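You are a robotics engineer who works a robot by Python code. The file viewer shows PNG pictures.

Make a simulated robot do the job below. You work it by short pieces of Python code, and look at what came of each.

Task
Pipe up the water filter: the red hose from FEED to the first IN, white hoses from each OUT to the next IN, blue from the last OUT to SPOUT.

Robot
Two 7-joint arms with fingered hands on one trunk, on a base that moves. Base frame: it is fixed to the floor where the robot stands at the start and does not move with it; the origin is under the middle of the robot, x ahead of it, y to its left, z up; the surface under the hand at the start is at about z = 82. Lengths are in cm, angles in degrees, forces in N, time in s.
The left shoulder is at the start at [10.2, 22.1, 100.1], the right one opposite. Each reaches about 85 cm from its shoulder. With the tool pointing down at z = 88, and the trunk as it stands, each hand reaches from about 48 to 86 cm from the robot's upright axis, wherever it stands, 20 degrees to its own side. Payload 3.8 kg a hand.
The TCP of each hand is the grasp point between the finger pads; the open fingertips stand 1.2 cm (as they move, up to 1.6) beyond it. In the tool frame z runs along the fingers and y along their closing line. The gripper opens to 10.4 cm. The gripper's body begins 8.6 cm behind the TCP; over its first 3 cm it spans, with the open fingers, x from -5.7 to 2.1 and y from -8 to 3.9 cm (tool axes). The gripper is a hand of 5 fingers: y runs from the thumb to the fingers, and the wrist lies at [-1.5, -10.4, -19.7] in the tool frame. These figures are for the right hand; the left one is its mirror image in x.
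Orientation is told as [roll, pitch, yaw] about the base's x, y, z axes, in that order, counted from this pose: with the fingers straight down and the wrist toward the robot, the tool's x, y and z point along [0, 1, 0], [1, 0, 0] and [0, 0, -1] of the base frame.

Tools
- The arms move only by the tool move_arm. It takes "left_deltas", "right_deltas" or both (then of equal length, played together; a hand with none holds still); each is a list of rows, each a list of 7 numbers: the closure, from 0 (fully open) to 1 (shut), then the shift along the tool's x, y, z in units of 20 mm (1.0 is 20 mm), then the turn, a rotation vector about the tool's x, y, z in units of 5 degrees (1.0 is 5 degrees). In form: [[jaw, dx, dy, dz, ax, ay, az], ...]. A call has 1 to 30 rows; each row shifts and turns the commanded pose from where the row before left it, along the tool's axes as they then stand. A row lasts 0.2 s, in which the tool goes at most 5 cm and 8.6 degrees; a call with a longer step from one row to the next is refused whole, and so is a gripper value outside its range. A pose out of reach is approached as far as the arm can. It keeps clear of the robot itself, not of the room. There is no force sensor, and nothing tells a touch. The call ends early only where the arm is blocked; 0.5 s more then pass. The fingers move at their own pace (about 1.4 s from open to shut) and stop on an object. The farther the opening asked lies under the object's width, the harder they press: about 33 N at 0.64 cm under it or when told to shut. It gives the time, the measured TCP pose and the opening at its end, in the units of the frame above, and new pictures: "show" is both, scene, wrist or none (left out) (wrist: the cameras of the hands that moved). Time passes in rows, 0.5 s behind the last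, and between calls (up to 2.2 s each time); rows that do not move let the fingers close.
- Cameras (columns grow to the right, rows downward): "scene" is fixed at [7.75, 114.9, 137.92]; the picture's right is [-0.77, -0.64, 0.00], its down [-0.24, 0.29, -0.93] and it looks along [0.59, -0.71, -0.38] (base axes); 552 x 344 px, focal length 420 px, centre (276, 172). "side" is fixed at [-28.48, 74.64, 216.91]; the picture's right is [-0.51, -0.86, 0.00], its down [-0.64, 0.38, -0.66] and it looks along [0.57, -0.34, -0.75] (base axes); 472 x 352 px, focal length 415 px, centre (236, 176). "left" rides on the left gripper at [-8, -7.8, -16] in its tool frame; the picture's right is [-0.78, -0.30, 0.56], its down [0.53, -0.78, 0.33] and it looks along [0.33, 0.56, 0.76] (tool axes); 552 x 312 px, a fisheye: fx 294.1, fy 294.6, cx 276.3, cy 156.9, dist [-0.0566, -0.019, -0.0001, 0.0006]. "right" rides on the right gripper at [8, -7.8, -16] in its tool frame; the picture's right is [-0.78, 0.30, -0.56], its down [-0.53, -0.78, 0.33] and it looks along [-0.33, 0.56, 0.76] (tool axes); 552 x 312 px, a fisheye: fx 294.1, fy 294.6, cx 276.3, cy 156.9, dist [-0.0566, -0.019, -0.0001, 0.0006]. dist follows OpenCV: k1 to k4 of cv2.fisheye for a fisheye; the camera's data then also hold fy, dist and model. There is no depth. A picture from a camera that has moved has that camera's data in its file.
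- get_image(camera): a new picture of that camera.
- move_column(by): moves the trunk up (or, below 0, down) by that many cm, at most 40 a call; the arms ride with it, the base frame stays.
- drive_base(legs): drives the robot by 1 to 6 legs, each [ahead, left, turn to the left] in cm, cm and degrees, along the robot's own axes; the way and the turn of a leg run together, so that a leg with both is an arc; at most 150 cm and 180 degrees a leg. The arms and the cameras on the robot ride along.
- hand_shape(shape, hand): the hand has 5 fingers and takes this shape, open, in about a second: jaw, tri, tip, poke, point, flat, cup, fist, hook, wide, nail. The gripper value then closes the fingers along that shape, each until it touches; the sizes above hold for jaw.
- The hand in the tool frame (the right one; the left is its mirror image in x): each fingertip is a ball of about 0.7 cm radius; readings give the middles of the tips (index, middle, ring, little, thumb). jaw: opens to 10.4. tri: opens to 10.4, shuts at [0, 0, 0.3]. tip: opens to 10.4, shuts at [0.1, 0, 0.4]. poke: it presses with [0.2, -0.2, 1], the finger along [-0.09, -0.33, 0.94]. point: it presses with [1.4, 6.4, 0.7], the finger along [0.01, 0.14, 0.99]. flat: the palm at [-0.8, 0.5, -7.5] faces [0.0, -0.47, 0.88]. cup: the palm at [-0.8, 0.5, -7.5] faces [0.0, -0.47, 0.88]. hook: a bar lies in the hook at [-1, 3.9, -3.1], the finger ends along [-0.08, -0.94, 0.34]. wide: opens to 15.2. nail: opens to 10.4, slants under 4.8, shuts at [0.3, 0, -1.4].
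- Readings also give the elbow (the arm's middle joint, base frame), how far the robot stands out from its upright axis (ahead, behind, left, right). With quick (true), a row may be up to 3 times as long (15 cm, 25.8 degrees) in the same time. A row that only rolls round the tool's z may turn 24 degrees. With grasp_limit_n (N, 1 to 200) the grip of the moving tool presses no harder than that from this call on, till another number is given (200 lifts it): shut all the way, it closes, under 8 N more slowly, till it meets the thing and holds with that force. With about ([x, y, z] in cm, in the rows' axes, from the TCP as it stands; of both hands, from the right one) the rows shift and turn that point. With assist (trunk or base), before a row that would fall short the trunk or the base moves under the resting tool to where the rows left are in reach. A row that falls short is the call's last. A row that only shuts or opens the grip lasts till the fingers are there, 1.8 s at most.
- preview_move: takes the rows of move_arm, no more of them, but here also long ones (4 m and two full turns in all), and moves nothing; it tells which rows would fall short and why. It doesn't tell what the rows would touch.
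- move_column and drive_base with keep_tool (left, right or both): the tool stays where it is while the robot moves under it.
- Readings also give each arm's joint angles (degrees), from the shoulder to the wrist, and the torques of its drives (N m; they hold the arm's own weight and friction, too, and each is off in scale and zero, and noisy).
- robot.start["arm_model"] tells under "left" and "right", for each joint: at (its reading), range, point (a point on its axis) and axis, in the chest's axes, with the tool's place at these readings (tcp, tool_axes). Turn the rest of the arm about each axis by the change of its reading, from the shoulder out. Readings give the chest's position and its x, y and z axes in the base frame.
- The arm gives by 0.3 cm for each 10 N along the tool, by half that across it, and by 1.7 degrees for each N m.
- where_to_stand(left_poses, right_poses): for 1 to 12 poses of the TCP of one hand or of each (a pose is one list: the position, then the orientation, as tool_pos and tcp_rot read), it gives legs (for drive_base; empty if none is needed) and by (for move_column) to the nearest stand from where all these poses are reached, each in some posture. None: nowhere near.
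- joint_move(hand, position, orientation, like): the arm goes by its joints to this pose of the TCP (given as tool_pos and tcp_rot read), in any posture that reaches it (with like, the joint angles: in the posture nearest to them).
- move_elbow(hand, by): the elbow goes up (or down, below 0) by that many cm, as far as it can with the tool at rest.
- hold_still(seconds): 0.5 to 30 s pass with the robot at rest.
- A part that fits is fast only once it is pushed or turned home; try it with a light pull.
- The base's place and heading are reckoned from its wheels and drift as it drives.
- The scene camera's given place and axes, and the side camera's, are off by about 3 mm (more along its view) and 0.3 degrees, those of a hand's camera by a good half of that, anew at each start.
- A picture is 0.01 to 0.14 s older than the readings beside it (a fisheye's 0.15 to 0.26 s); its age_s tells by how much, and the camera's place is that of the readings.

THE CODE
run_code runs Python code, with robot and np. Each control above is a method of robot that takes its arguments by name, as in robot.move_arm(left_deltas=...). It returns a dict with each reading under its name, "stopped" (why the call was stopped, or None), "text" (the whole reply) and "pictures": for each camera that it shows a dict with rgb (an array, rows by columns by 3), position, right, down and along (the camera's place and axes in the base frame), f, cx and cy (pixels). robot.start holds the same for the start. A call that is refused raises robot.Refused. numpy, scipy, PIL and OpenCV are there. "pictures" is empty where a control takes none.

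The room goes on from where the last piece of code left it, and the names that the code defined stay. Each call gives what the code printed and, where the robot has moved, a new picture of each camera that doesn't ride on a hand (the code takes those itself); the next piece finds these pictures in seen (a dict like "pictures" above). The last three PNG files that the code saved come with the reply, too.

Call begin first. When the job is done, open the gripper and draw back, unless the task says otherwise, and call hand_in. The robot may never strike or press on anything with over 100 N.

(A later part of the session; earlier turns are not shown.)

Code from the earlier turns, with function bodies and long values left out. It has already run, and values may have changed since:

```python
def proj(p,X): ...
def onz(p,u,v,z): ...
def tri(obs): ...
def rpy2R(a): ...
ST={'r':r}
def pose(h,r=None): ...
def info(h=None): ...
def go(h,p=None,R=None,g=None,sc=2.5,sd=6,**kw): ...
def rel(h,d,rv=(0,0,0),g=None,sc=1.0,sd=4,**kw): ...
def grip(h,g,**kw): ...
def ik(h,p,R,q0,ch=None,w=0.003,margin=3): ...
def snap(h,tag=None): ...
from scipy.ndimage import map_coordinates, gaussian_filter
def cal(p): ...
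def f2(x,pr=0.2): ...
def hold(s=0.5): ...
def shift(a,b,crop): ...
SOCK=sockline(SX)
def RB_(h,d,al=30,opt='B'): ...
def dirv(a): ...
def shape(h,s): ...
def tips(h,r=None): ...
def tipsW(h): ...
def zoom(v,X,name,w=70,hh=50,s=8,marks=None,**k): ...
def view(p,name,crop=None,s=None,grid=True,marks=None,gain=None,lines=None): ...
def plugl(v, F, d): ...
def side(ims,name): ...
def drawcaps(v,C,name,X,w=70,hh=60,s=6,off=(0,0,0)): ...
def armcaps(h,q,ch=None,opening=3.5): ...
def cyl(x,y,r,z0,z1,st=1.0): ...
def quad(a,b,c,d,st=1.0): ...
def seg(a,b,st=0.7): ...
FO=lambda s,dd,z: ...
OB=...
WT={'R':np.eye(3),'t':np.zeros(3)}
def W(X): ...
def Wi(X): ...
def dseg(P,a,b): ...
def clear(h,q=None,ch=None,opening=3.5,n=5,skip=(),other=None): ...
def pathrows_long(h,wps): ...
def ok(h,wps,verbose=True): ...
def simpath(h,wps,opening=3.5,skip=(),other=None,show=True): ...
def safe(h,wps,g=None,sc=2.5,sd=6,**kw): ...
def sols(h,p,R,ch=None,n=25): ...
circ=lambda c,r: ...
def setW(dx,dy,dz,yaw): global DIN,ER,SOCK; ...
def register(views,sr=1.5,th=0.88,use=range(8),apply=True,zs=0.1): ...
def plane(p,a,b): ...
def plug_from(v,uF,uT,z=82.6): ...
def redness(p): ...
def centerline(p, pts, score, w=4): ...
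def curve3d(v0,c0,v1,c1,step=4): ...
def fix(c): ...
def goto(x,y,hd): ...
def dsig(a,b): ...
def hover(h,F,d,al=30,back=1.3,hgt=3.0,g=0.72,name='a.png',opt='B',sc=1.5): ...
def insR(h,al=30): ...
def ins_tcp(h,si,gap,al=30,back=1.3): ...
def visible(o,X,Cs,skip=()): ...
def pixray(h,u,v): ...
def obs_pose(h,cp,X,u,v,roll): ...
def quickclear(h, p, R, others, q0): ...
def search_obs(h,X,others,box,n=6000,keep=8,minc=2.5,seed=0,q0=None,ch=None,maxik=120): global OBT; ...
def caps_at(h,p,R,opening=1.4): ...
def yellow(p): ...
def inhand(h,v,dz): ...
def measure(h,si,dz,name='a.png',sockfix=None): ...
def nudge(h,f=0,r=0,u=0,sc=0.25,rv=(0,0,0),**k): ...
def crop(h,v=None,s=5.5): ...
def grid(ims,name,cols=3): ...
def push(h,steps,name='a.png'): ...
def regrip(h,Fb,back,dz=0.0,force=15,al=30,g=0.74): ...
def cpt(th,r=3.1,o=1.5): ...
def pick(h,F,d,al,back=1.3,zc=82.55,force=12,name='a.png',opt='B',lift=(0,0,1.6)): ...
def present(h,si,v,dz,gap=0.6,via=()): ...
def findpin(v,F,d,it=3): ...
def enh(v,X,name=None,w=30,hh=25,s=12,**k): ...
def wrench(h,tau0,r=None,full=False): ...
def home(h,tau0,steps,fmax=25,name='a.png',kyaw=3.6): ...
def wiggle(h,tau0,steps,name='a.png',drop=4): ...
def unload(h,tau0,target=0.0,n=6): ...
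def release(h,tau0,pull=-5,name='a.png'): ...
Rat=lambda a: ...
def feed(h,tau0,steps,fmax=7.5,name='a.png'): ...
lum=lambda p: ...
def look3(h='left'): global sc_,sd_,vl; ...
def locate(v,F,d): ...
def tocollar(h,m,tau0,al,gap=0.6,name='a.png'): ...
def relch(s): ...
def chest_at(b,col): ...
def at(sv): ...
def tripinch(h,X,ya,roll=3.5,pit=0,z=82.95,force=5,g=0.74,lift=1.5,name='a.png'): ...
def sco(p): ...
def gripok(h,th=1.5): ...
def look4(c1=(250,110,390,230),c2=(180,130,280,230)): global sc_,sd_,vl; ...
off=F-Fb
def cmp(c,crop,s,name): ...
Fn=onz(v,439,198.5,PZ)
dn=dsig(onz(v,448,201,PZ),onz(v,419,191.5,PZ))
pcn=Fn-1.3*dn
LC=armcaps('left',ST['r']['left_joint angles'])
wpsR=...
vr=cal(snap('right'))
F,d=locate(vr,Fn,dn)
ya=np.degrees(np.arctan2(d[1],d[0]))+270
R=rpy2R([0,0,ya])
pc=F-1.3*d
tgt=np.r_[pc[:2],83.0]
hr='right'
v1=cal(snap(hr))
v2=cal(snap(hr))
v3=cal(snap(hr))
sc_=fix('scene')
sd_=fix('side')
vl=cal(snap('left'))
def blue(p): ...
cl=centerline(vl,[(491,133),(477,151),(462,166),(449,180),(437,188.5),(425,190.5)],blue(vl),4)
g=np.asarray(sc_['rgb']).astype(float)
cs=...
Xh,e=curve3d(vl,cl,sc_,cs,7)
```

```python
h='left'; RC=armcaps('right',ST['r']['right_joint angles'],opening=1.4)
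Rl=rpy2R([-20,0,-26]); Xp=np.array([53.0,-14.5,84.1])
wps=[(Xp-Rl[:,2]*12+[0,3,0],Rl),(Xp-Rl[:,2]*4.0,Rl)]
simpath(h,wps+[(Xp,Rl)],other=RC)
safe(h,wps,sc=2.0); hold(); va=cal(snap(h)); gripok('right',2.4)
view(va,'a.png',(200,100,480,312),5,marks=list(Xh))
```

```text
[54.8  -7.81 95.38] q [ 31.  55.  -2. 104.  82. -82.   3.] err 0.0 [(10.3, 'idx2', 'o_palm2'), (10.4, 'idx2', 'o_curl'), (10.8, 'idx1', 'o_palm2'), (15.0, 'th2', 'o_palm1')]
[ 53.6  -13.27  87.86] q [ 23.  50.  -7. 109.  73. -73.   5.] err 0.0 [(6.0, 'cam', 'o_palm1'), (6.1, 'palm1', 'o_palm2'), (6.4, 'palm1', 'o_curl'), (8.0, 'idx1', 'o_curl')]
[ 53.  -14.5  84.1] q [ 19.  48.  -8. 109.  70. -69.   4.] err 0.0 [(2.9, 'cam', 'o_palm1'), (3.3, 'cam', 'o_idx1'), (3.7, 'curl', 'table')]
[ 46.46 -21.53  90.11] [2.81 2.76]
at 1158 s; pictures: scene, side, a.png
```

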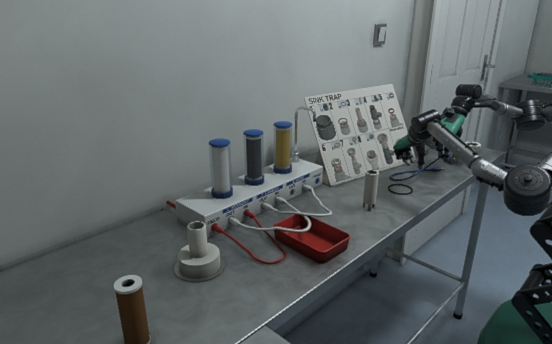

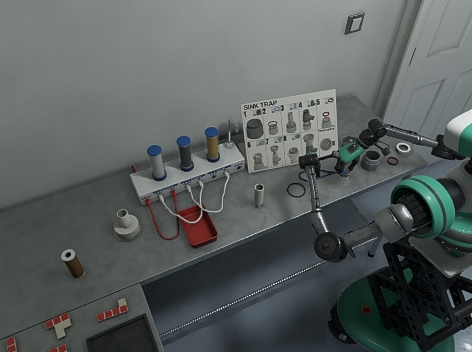

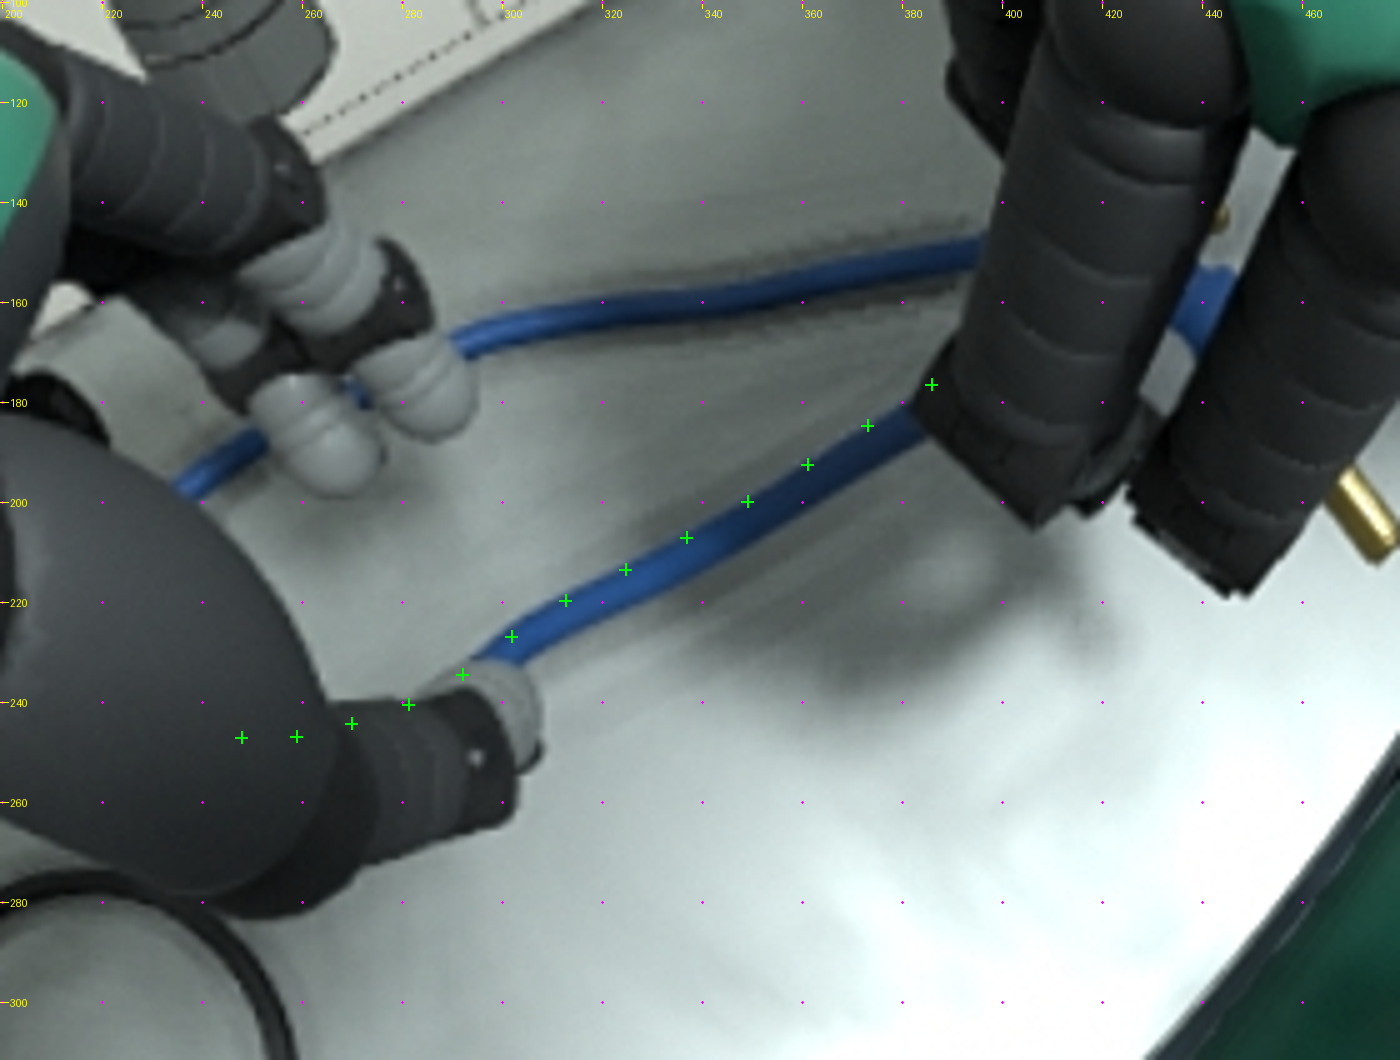

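```python
ca=centerline(va,[(380,184),(360,196),(340,208),(320,218),(302,228)],blue(va),5)
Xh2,e=curve3d(va,ca,vl,cl,10); print(Xh2.round(2).tolist(),e.round(1))
Xh3,e=curve3d(va,ca,sc_,cs,10); print(Xh3.round(2).tolist(),e.round(1))
```

```text
[[49.77, -18.76, 88.07], [50.07, -18.25, 87.75], [50.36, -17.72, 87.43], [50.65, -17.18, 87.11], [50.96, -16.64, 86.78], [51.29, -16.08, 86.44], [51.65, -15.51, 86.1], [52.03, -14.93, 85.77], [52.4, -14.33, 85.44]] [0.1 0.  0.1 0.1 0.1 0.  0.  0.1 0.1]
[[50.04, -19.22, 86.91], [50.38, -18.71, 86.48], [50.71, -18.17, 86.05], [51.03, -17.6, 85.65], [51.38, -17.02, 85.29], [51.71, -16.39, 85.01], [52.04, -15.75, 84.81], [52.37, -15.1, 84.69], [52.68, -14.43, 84.6]] [0.2 0.2 0.3 0.1 0.5 0.6 0.4 0.  0.5]
at 1158 s; pictures: none, as the robot has not moved
```

```python
Rl=rpy2R([-24,0,-30]); Xp=np.array([52.5,-14.45,84.75])
simpath(h,[(Xp,Rl)],other=RC)
go(h,Xp,Rl,sc=0.8); hold(); v1=cal(snap(h)); print(pose(h)[0])
grip(h,0.8); grip(h,1.0,grasp_limit_n=7); hold(0.5); v2=cal(snap(h)); t=tips(h); print(t[[0,1,4]].ravel(),np.linalg.norm(t[[0,1]]-t[4],axis=1))
side([view(x_,None,(220,140,380,280),4.5) for x_ in (v1,v2)],'a.png'); sc_=fix('scene'); view(sc_,'b.png',(380,130,470,200),10,gain=1); gripok('right',2.4)
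```

```text
[ 52.5  -14.45  84.75] q [ 21.  50.  -9. 106.  79. -69.  -1.] err 0.0 [(4.0, 'curl', 'table'), (4.6, 'cam', 'o_palm1'), (4.8, 'idx1', 'table')]
[ 52.4  -14.47  84.9 ]
[-0.94  0.34  0.56  0.59  0.39  0.51  0.03 -1.24  0.39] [1.86 1.73]
[ 46.45 -21.52  90.1 ] [2.74 2.59]
at 1163 s; pictures: scene, side, a.png, b.png
```

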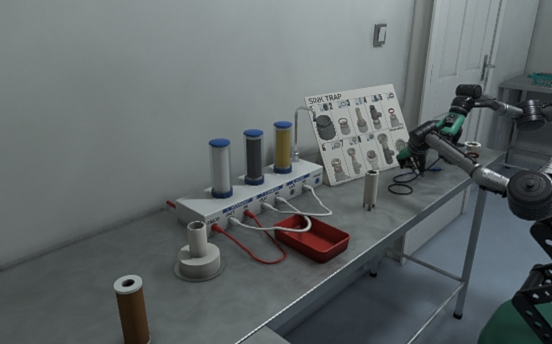

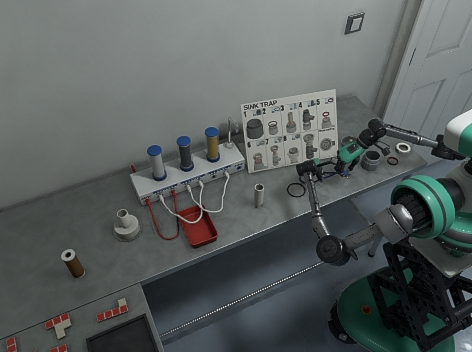

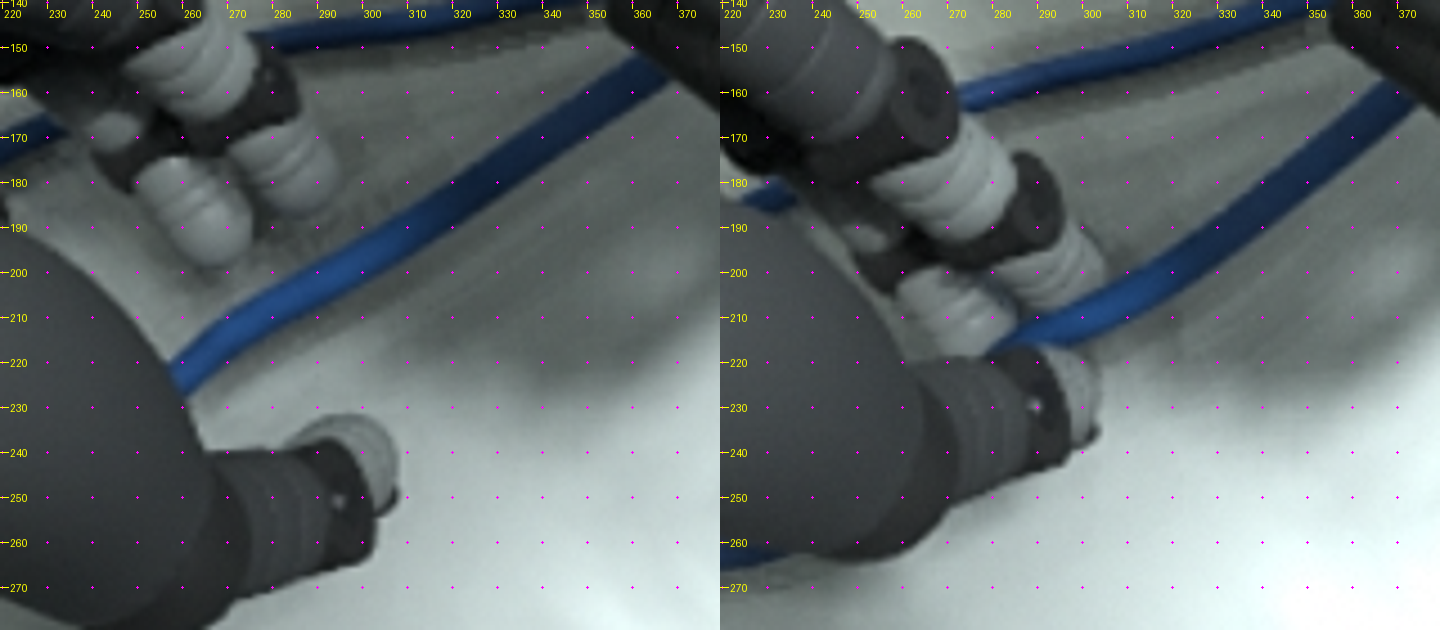

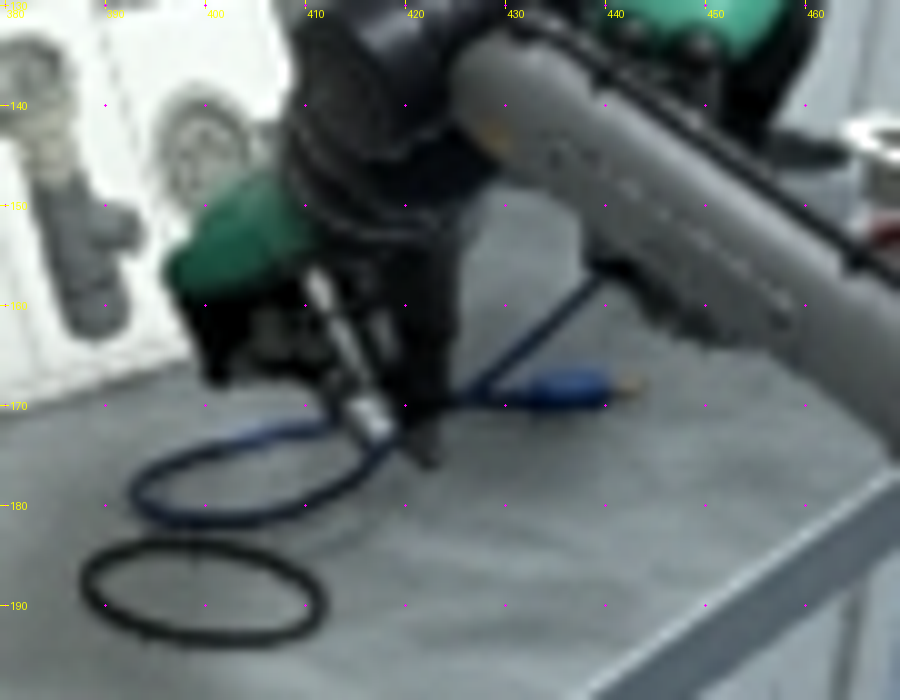

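```python
LC=armcaps('left',ST['r']['left_joint angles'],opening=1)
w1=[(np.array([45.7,-22.7,86.0]),rpy2R([0,0,82]))]
w2=[(np.array([45.2,-25,91.0]),rpy2R([0,0,82])),(np.array([46,-36,102.]),rpy2R([0,-8,60])),(np.array([47,-56,114.]),rpy2R([0,-28,0]))]
simpath('right',w1+w2,other=LC)
safe('right',w1,sc=0.6); hold(); grip('right',0.85); grip('right',0.7); hold(1.0); i1=crop('right'); gripok(h)
safe('right',[(np.array([45.7,-22.9,89.0]),rpy2R([0,0,82]))],sc=0.8); hold(); i2=crop('right'); side([i1,i2],'b.png')
sc_=fix('scene'); view(sc_,'a.png',(380,130,470,200),10,gain=1)
```

```text
[ 45.7 -22.7  86. ] q [ 61.  10. -62.  94.  63. -74. -18.] err 0.0 [(5.8, 'idx1', 'o_th1'), (5.9, 'curl', 'o_idx1'), (6.0, 'idx1', 'o_th2')]
[ 45.2 -25.   91. ] q [ 64.  13. -58. 100.  67. -79. -15.] err 0.0 [(7.7, 'palm1', 'o_cam'), (7.9, 'th2', 'cup'), (8.0, 'th1', 'cup')]
[ 46. -36. 102.] q [ 64.  30. -41. 120.  69. -84.   5.] err 0.0 [(7.0, 'th2', 'cup'), (8.5, 'th1', 'cup'), (9.7, 'palm1', 'o_cam'), (10.3, 'idx2', 'cup')]
[ 47. -56. 114.] q [ 61.  53. -19. 141.  46. -98.  48.] err 0.4 [(13.6, 'th2', 'cup'), (14.6, 'idx2', 'cup'), (17.4, 'th1', 'cup'), (17.8, 'idx2', 'pipe')]
[ 52.4  -14.47  84.9 ] [1.86 1.73]
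at 1170 s; pictures: scene, side, b.png, a.png
```

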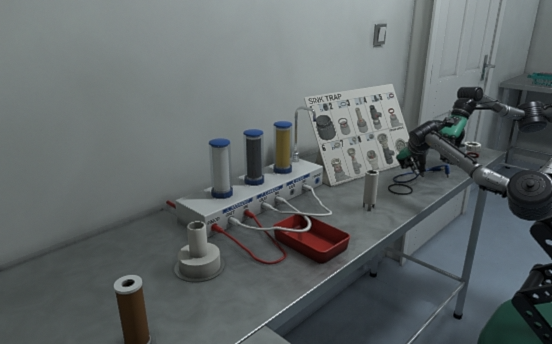

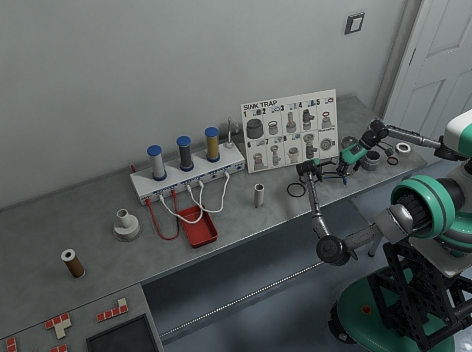

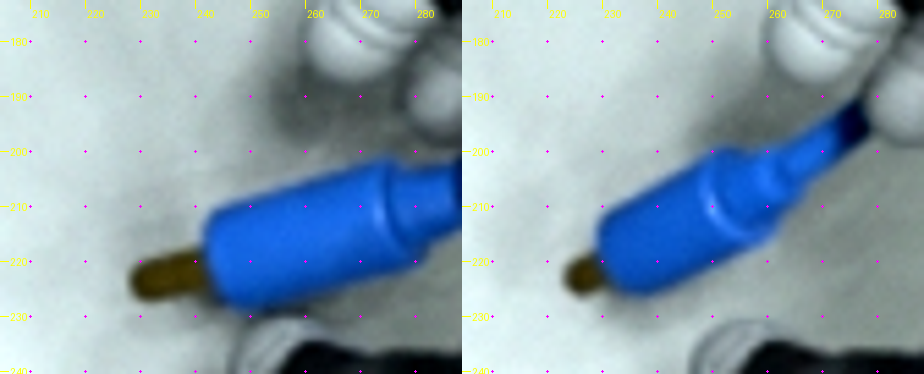

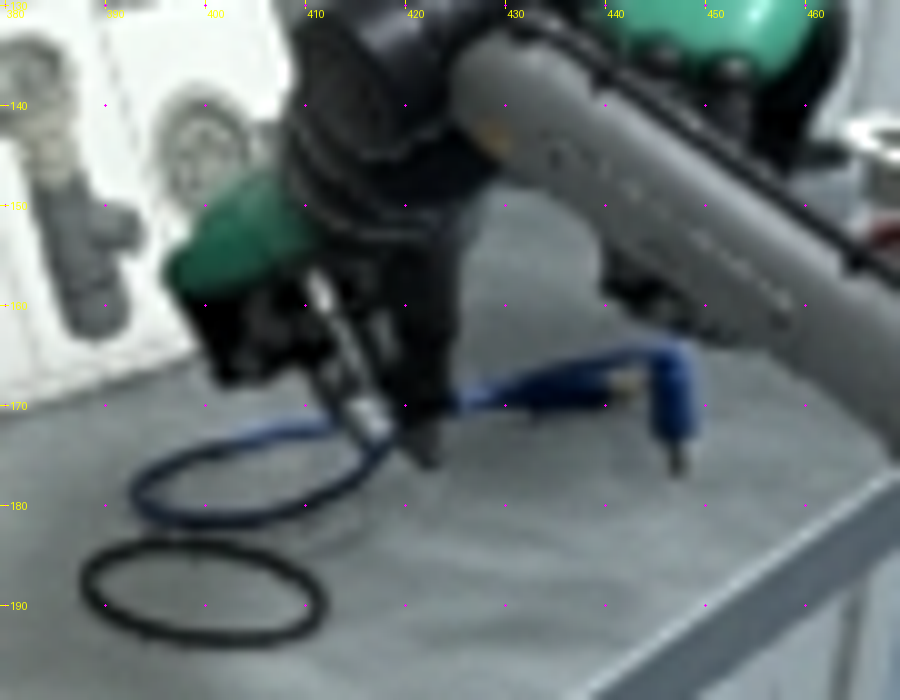

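```python
w2=[(np.array([45.2,-25,93.0]),rpy2R([0,0,82])),(np.array([46,-36,104.]),rpy2R([0,-8,60])),(np.array([49,-58,115.]),rpy2R([0,-28,-5]))]
safe('right',w2,sc=2.2,sd=7); hold()
ims=[]
for p_,rp in (((53,-15,90),(-15,-3,-28)),((54,-16,97),(-8,-8,-22)),((54,-17,105),(-3,-14,-14)),((54,-17,113),(0,-20,-6))):
    safe(h,[(np.array(p_,float),rpy2R(list(rp)))],sc=0.7,sd=3); hold(); g_=gripok(h,1.5)
    ims.append(view(fix('scene'),None,(370,50,480,210),3.4,gain=1))
    if not g_: break
side(ims,'a.png'); view(snap(h),'b.png',s=2)
```

```text
[ 53.03 -15.06  89.99] [1.86 1.73]
[ 53.95 -15.9   97.03] [1.86 1.73]
[ 54.01 -16.98 104.97] [1.86 1.73]
[ 53.92 -17.04 112.97] [1.86 1.73]
at 1190 s; pictures: scene, side, a.png, b.png
```

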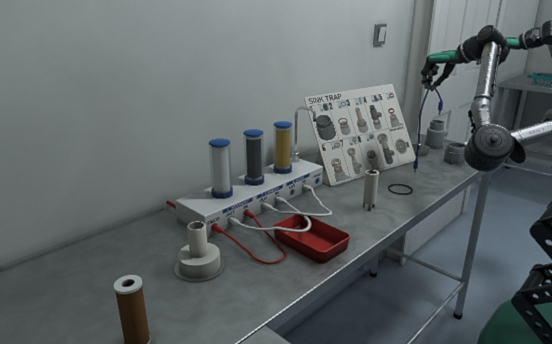

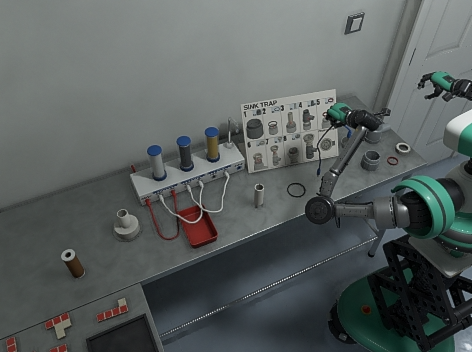

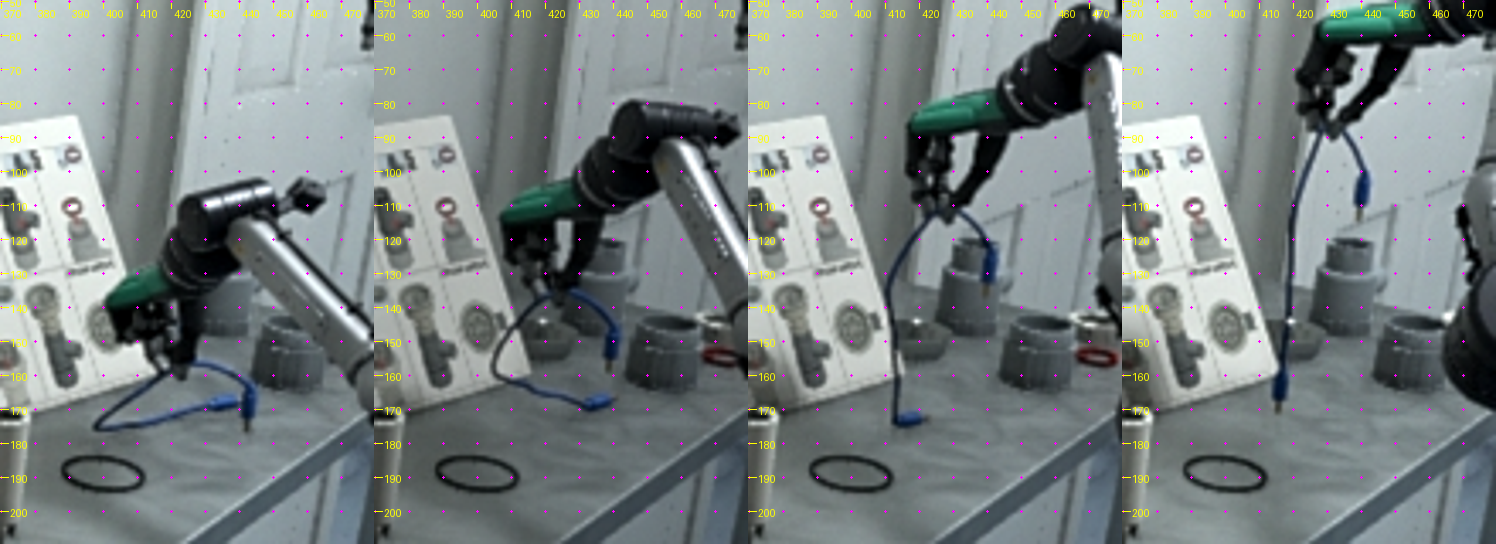

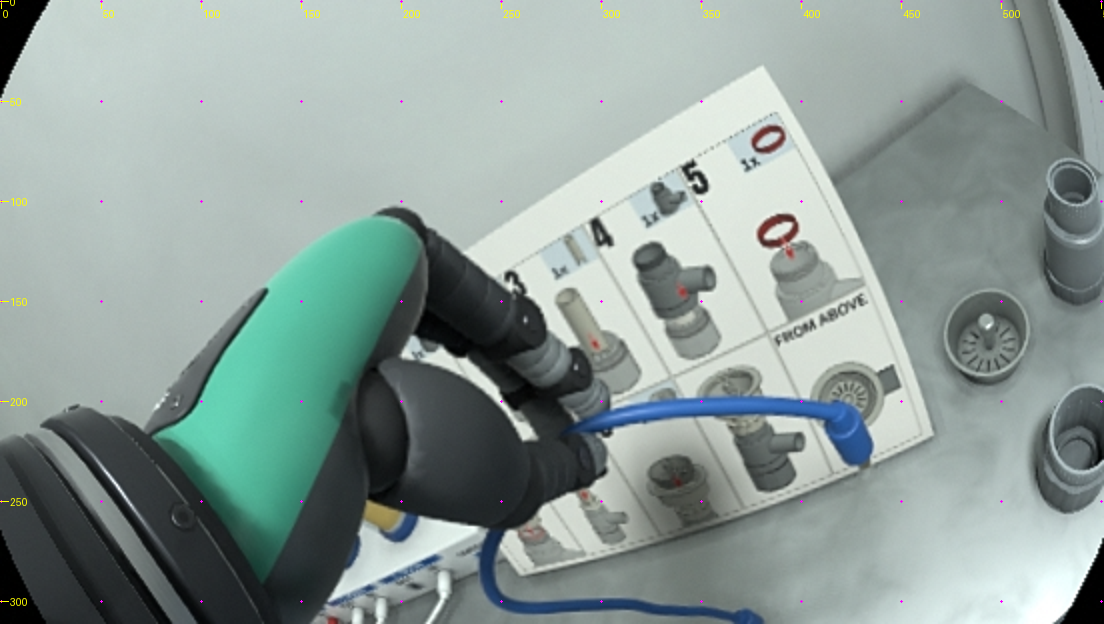

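```python
safe(h,[(np.array([56,-15,127.]),rpy2R([0,-28,0]))],sc=0.9,sd=3); hold(1.5); gripok(h)
x=WT['x'].copy(); setW(x[0]-off[0],x[1]-off[1],x[2],x[3])
goto(6.5,2,-4); hold(5); gripok(h)
sc_=fix('scene'); sd_=fix('side'); vl=cal(snap(h)); register([vl],use=[5,7],sr=1.5,th=0.8)
sc_=fix('scene'); sd_=fix('side')
side([view(sc_,None,(270,20,420,220),4.2,gain=1),view(sd_,None,(190,70,310,230),5.2,gain=1)],'a.png'); view(vl,'b.png',s=2.2); info()
```

```text
[ 56.02 -15.   126.99] [1.86 1.73]
base [6.72, 1.63, -3.9] [54.9, 36.2, 49.3, 52.4]
[ 60.38  20.92 127.03] [1.86 1.73]
sockets [5, 7] x [-0.7   0.61 -0.01  0.24] rms 0.07
left pos [60.38, 20.92, 127.03] rot [-0.2, -27.8, 0.1] w 0.01 q [90.5, 43.8, -27.9, 114.7, 45.0, -106.0, 39.0] elb [37.08, 41.06, 112.86]
right pos [53.47, -22.25, 115.18] rot [-0.1, -28.2, -4.9] w 2.92 q [64.7, 52.7, -21.3, 137.5, 42.3, -99.0, 48.2] elb [25.86, -44.77, 105.29]
base [6.72, 1.62, -3.9] chest [8.16, 1.58, 113.97] t 1209.7
at 1210 s; pictures: scene, side, a.png, b.png
```

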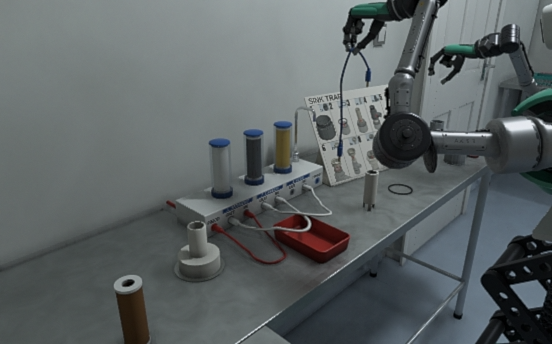

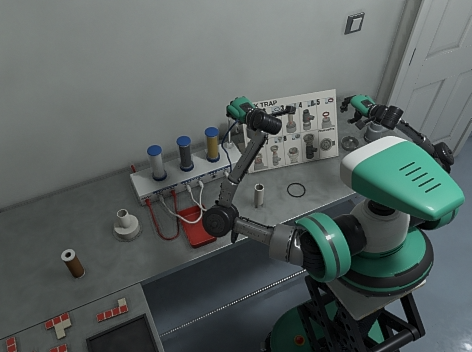

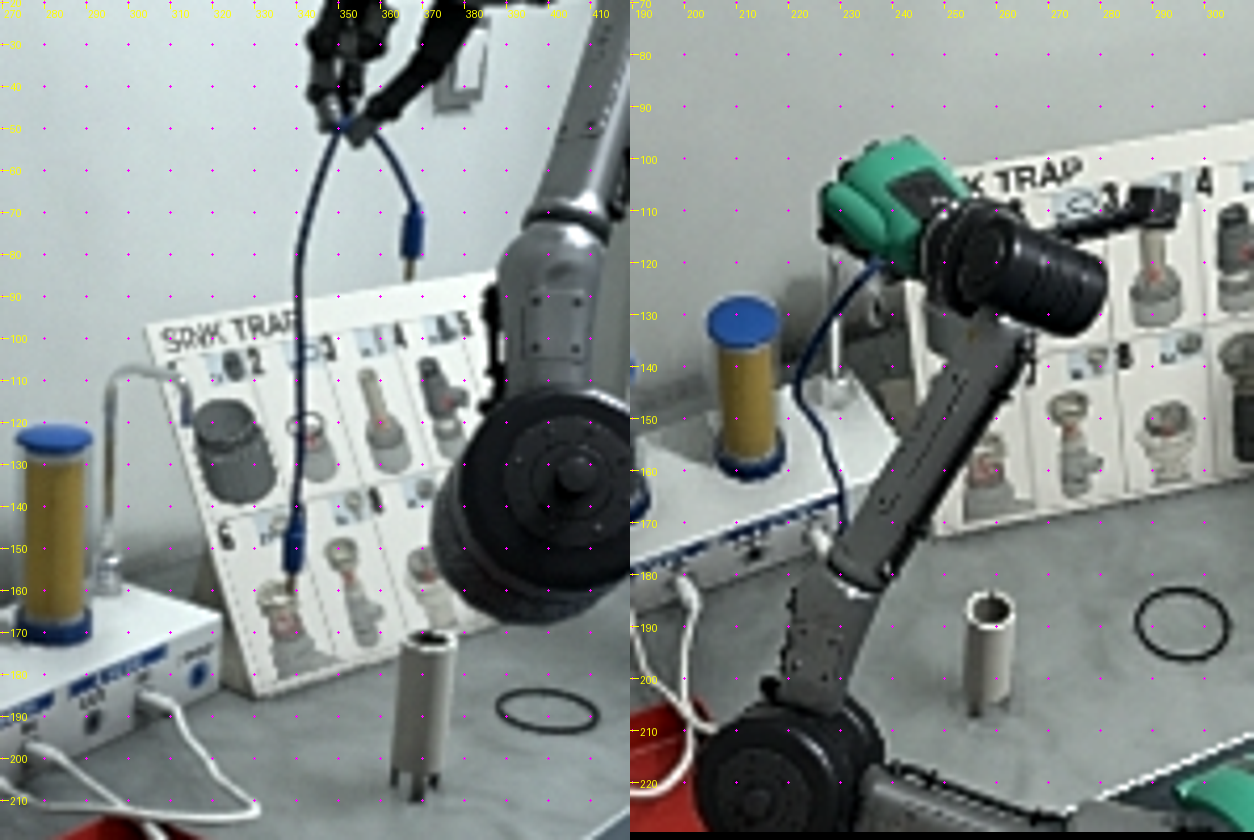

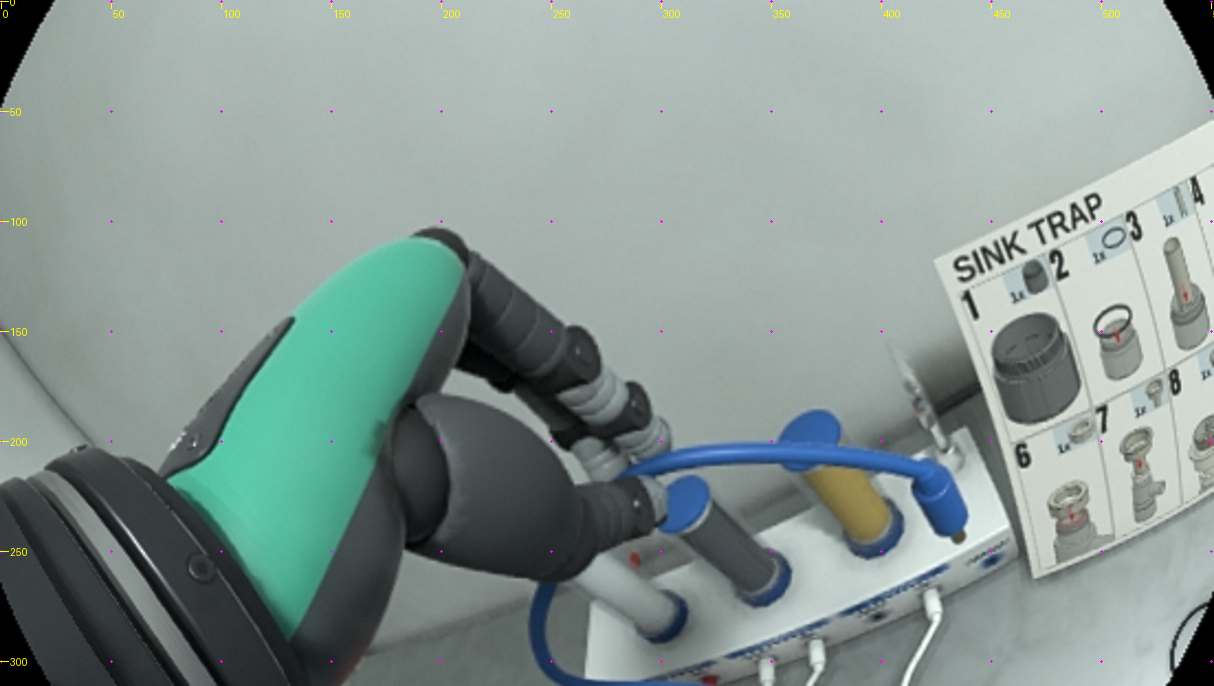

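```python
look3()
```

```text
at 1210 s; pictures: a.png, b.png
```

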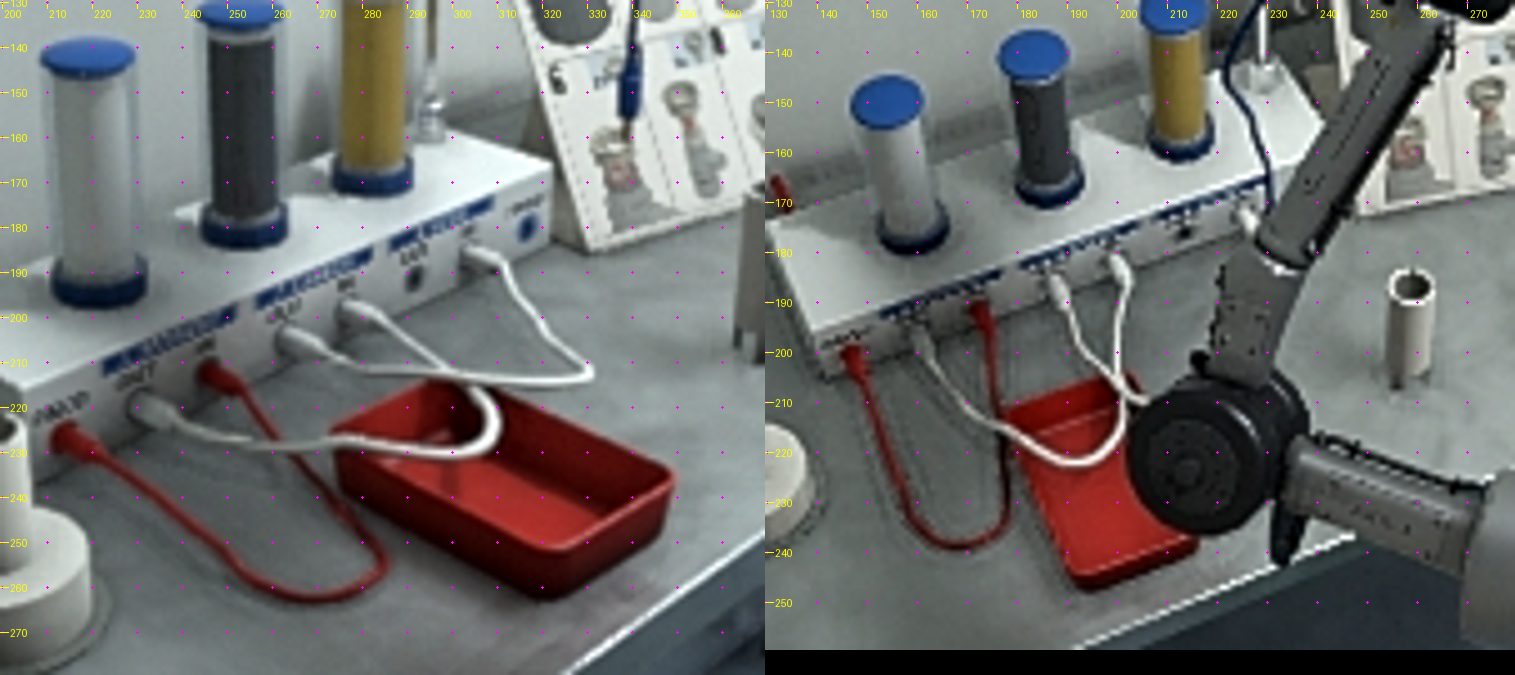

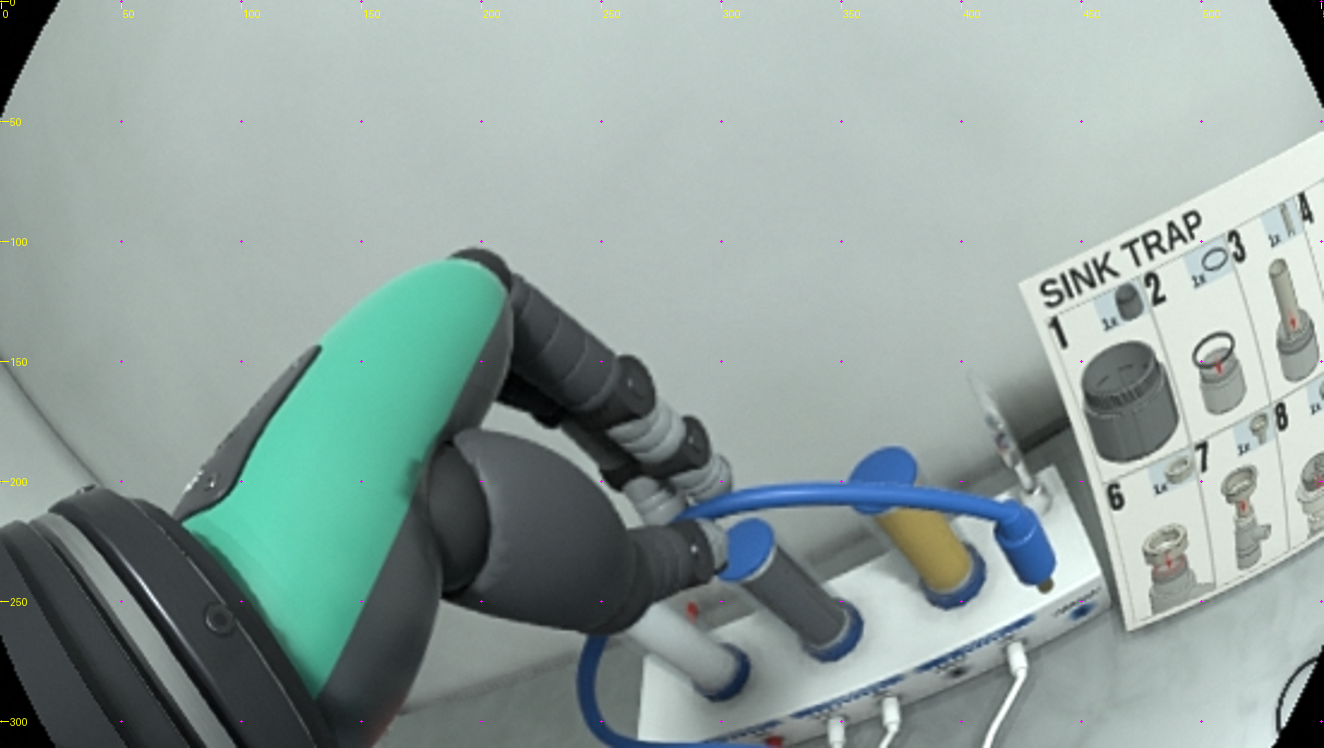

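```python
view(sc_,'a.png',(220,0,460,200),5,gain=1); view(sd_,'b.png',(160,30,330,230),5,gain=1)
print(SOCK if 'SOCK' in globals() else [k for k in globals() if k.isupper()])
```

```text
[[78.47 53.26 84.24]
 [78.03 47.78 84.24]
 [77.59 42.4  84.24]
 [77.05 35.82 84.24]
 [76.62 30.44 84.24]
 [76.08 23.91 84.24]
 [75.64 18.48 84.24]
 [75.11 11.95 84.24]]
at 1210 s; pictures: a.png, b.png
```

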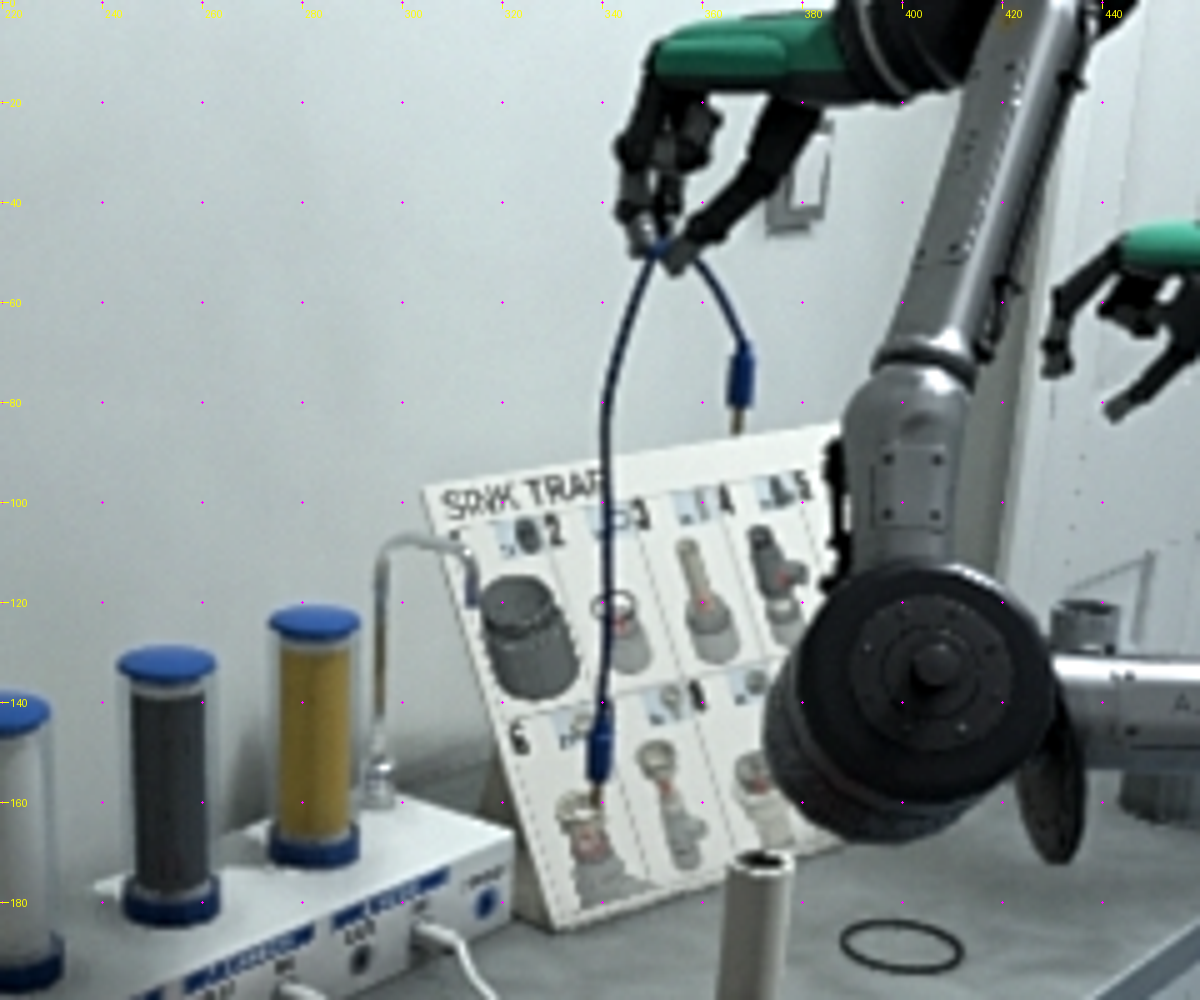

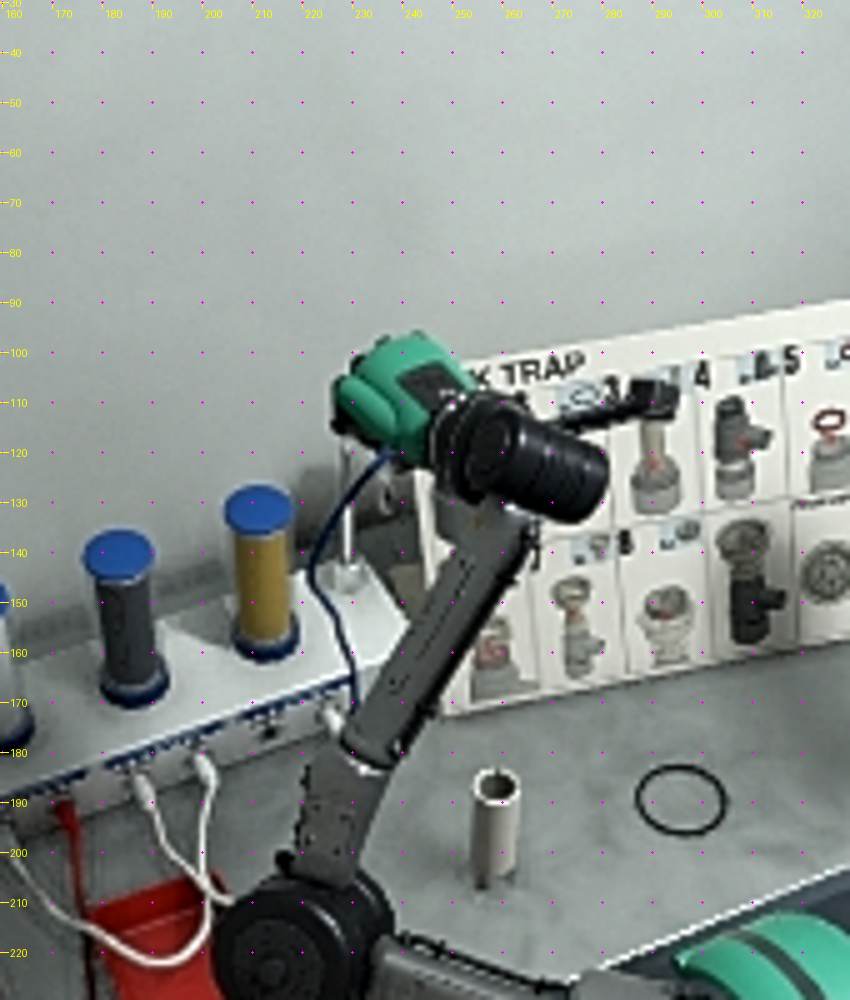

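```python
for k,P in OB.items():
    Q=np.array([W(p) for p in P[::max(1,len(P)//300)]])
    print(k,Q.min(0).round(1),Q.max(0).round(1))
print(tri([(sc_,340.5,100),(sd_,222.5,148)]))
for z in (96,97,98,99): print(onz(sc_,338.5,161,z), proj(sd_,onz(sc_,338.5,161,z)))
print(tri([(sc_,367,86.5),(vl,435.5,246)]))
print(pose('left'))
```

```text
box [74.9  8.7 82. ] [91.2 55.5 88.1]
hous [79.1 17.8 88. ] [ 86.9  47.5 103.6]
spout [77.1 11.1 88. ] [ 85.1  11.7 104. ]
card [ 61.2 -35.5  82. ] [ 87.7   8.9 109.3]
cart [59.7 84.6 82. ] [64.  89.  94.6]
tube [53.6 13.1 82. ] [56.9 16.5 93.2]
fit [66.  60.3 82. ] [75.2 69.5 92.7]
tray [48.  35.1 82. ] [66.  47.8 85.6]
pipe [ 57.7 -60.5  82. ] [ 64.9 -48.4  93.8]
strainer [ 59.3 -43.8  82. ] [ 66.7 -36.5  85.5]
cup [ 45.4 -42.8  82. ] [ 52.4 -35.8  88.5]
nut [ 46.5 -61.7  82. ] [ 52.9 -55.3  85. ]
wall [ 90.8 -74.3  82. ] [105.9 115.7 150. ]
(array([ 60.15,  26.89, 115.38]), [3.54, 2.54])
[63.06 19.69 96.  ] [237.47 173.96]
[61.71 21.98 97.  ] [234.15 176.73]
[60.35 24.26 98.  ] [230.74 179.58]
[59.   26.54 99.  ] [227.23 182.51]
(array([ 59.36,  13.51, 116.25]), [0.33, 0.94])
(array([ 60.38,  20.92, 127.03]), array([[-0.  ,  0.88,  0.47],
       [ 1.  ,  0.  , -0.  ],
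       [-0.  ,  0.47, -0.88]]))
at 1210 s; pictures: none, as the robot has not moved
```

```python
h='left'
simpath(h,[((72,21.6,120),rpy2R((0,-28,0))),((72.5,21.6,111.5),None),((66,22,108),rpy2R((-5,-25,25))),((59,23,102),rpy2R((-15,-20,60))),((66,17,94),rpy2R((-15,-20,62))),((62,17,89),rpy2R((-15,-20,62)))],opening=1,other=armcaps('right',ST['r']['right_joint angles']))
```

```text
[ 72.   21.6 120. ] q [ 82.  42. -34. 101.  36. -86.  34.] err 0.0 [(16.6, 'th2', 'hous'), (17.0, 'idx2', 'hous'), (18.2, 'th2', 'spout'), (19.5, 'elbow', 'tray')]
[ 72.5  21.6 111.5] q [ 70.  46. -35. 107.  32. -78.  39.] err 0.0 [(9.1, 'idx2', 'hous'), (9.5, 'th2', 'hous'), (12.2, 'idx1', 'hous'), (14.9, 'th2', 'spout')]
[ 66.  22. 108.] q [  66.   45.  -38.  120.   17. -102.   63.] err 0.0 [(10.1, 'idx2', 'hous'), (11.2, 'th2', 'hous'), (12.5, 'idx1', 'hous')]
[ 59.  23. 102.] q [ 120.   52. -107.  126.   49. -112.  131.] err 0.0 [(9.3, 'th2', 'tube'), (10.4, 'th1', 'tube'), (11.7, 'idx2', 'tube'), (14.1, 'idx2', 'hous')]
[66. 17. 94.] q [ 109.   33. -110.  104.   45. -106.  137.] err 0.0 [(5.3, 'th1', 'tube'), (5.7, 'curl2', 'tube'), (5.9, 'th2', 'tube'), (10.1, 'idx2', 'tube')]
[62. 17. 89.] q [ 104.   34. -113.  110.   42. -108.  145.] err 0.0 [(0.1, 'curl2', 'tube'), (0.2, 'th1', 'tube'), (1.0, 'palm2', 'tube'), (3.5, 'th2', 'tube')]
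at 1210 s; pictures: none, as the robot has not moved
```

```python
safe(h,[((72,21.6,120),rpy2R((0,-28,0))),((72.3,21.6,114),None)],sc=1.0,sd=3); hold(3); print(gripok(h)); look4((240,60,400,220),(180,110,290,220))
```

```text
[ 72.28  21.6  114.04] [1.86 1.73]
True
at 1218 s; pictures: scene, side, a.png, b.png
```

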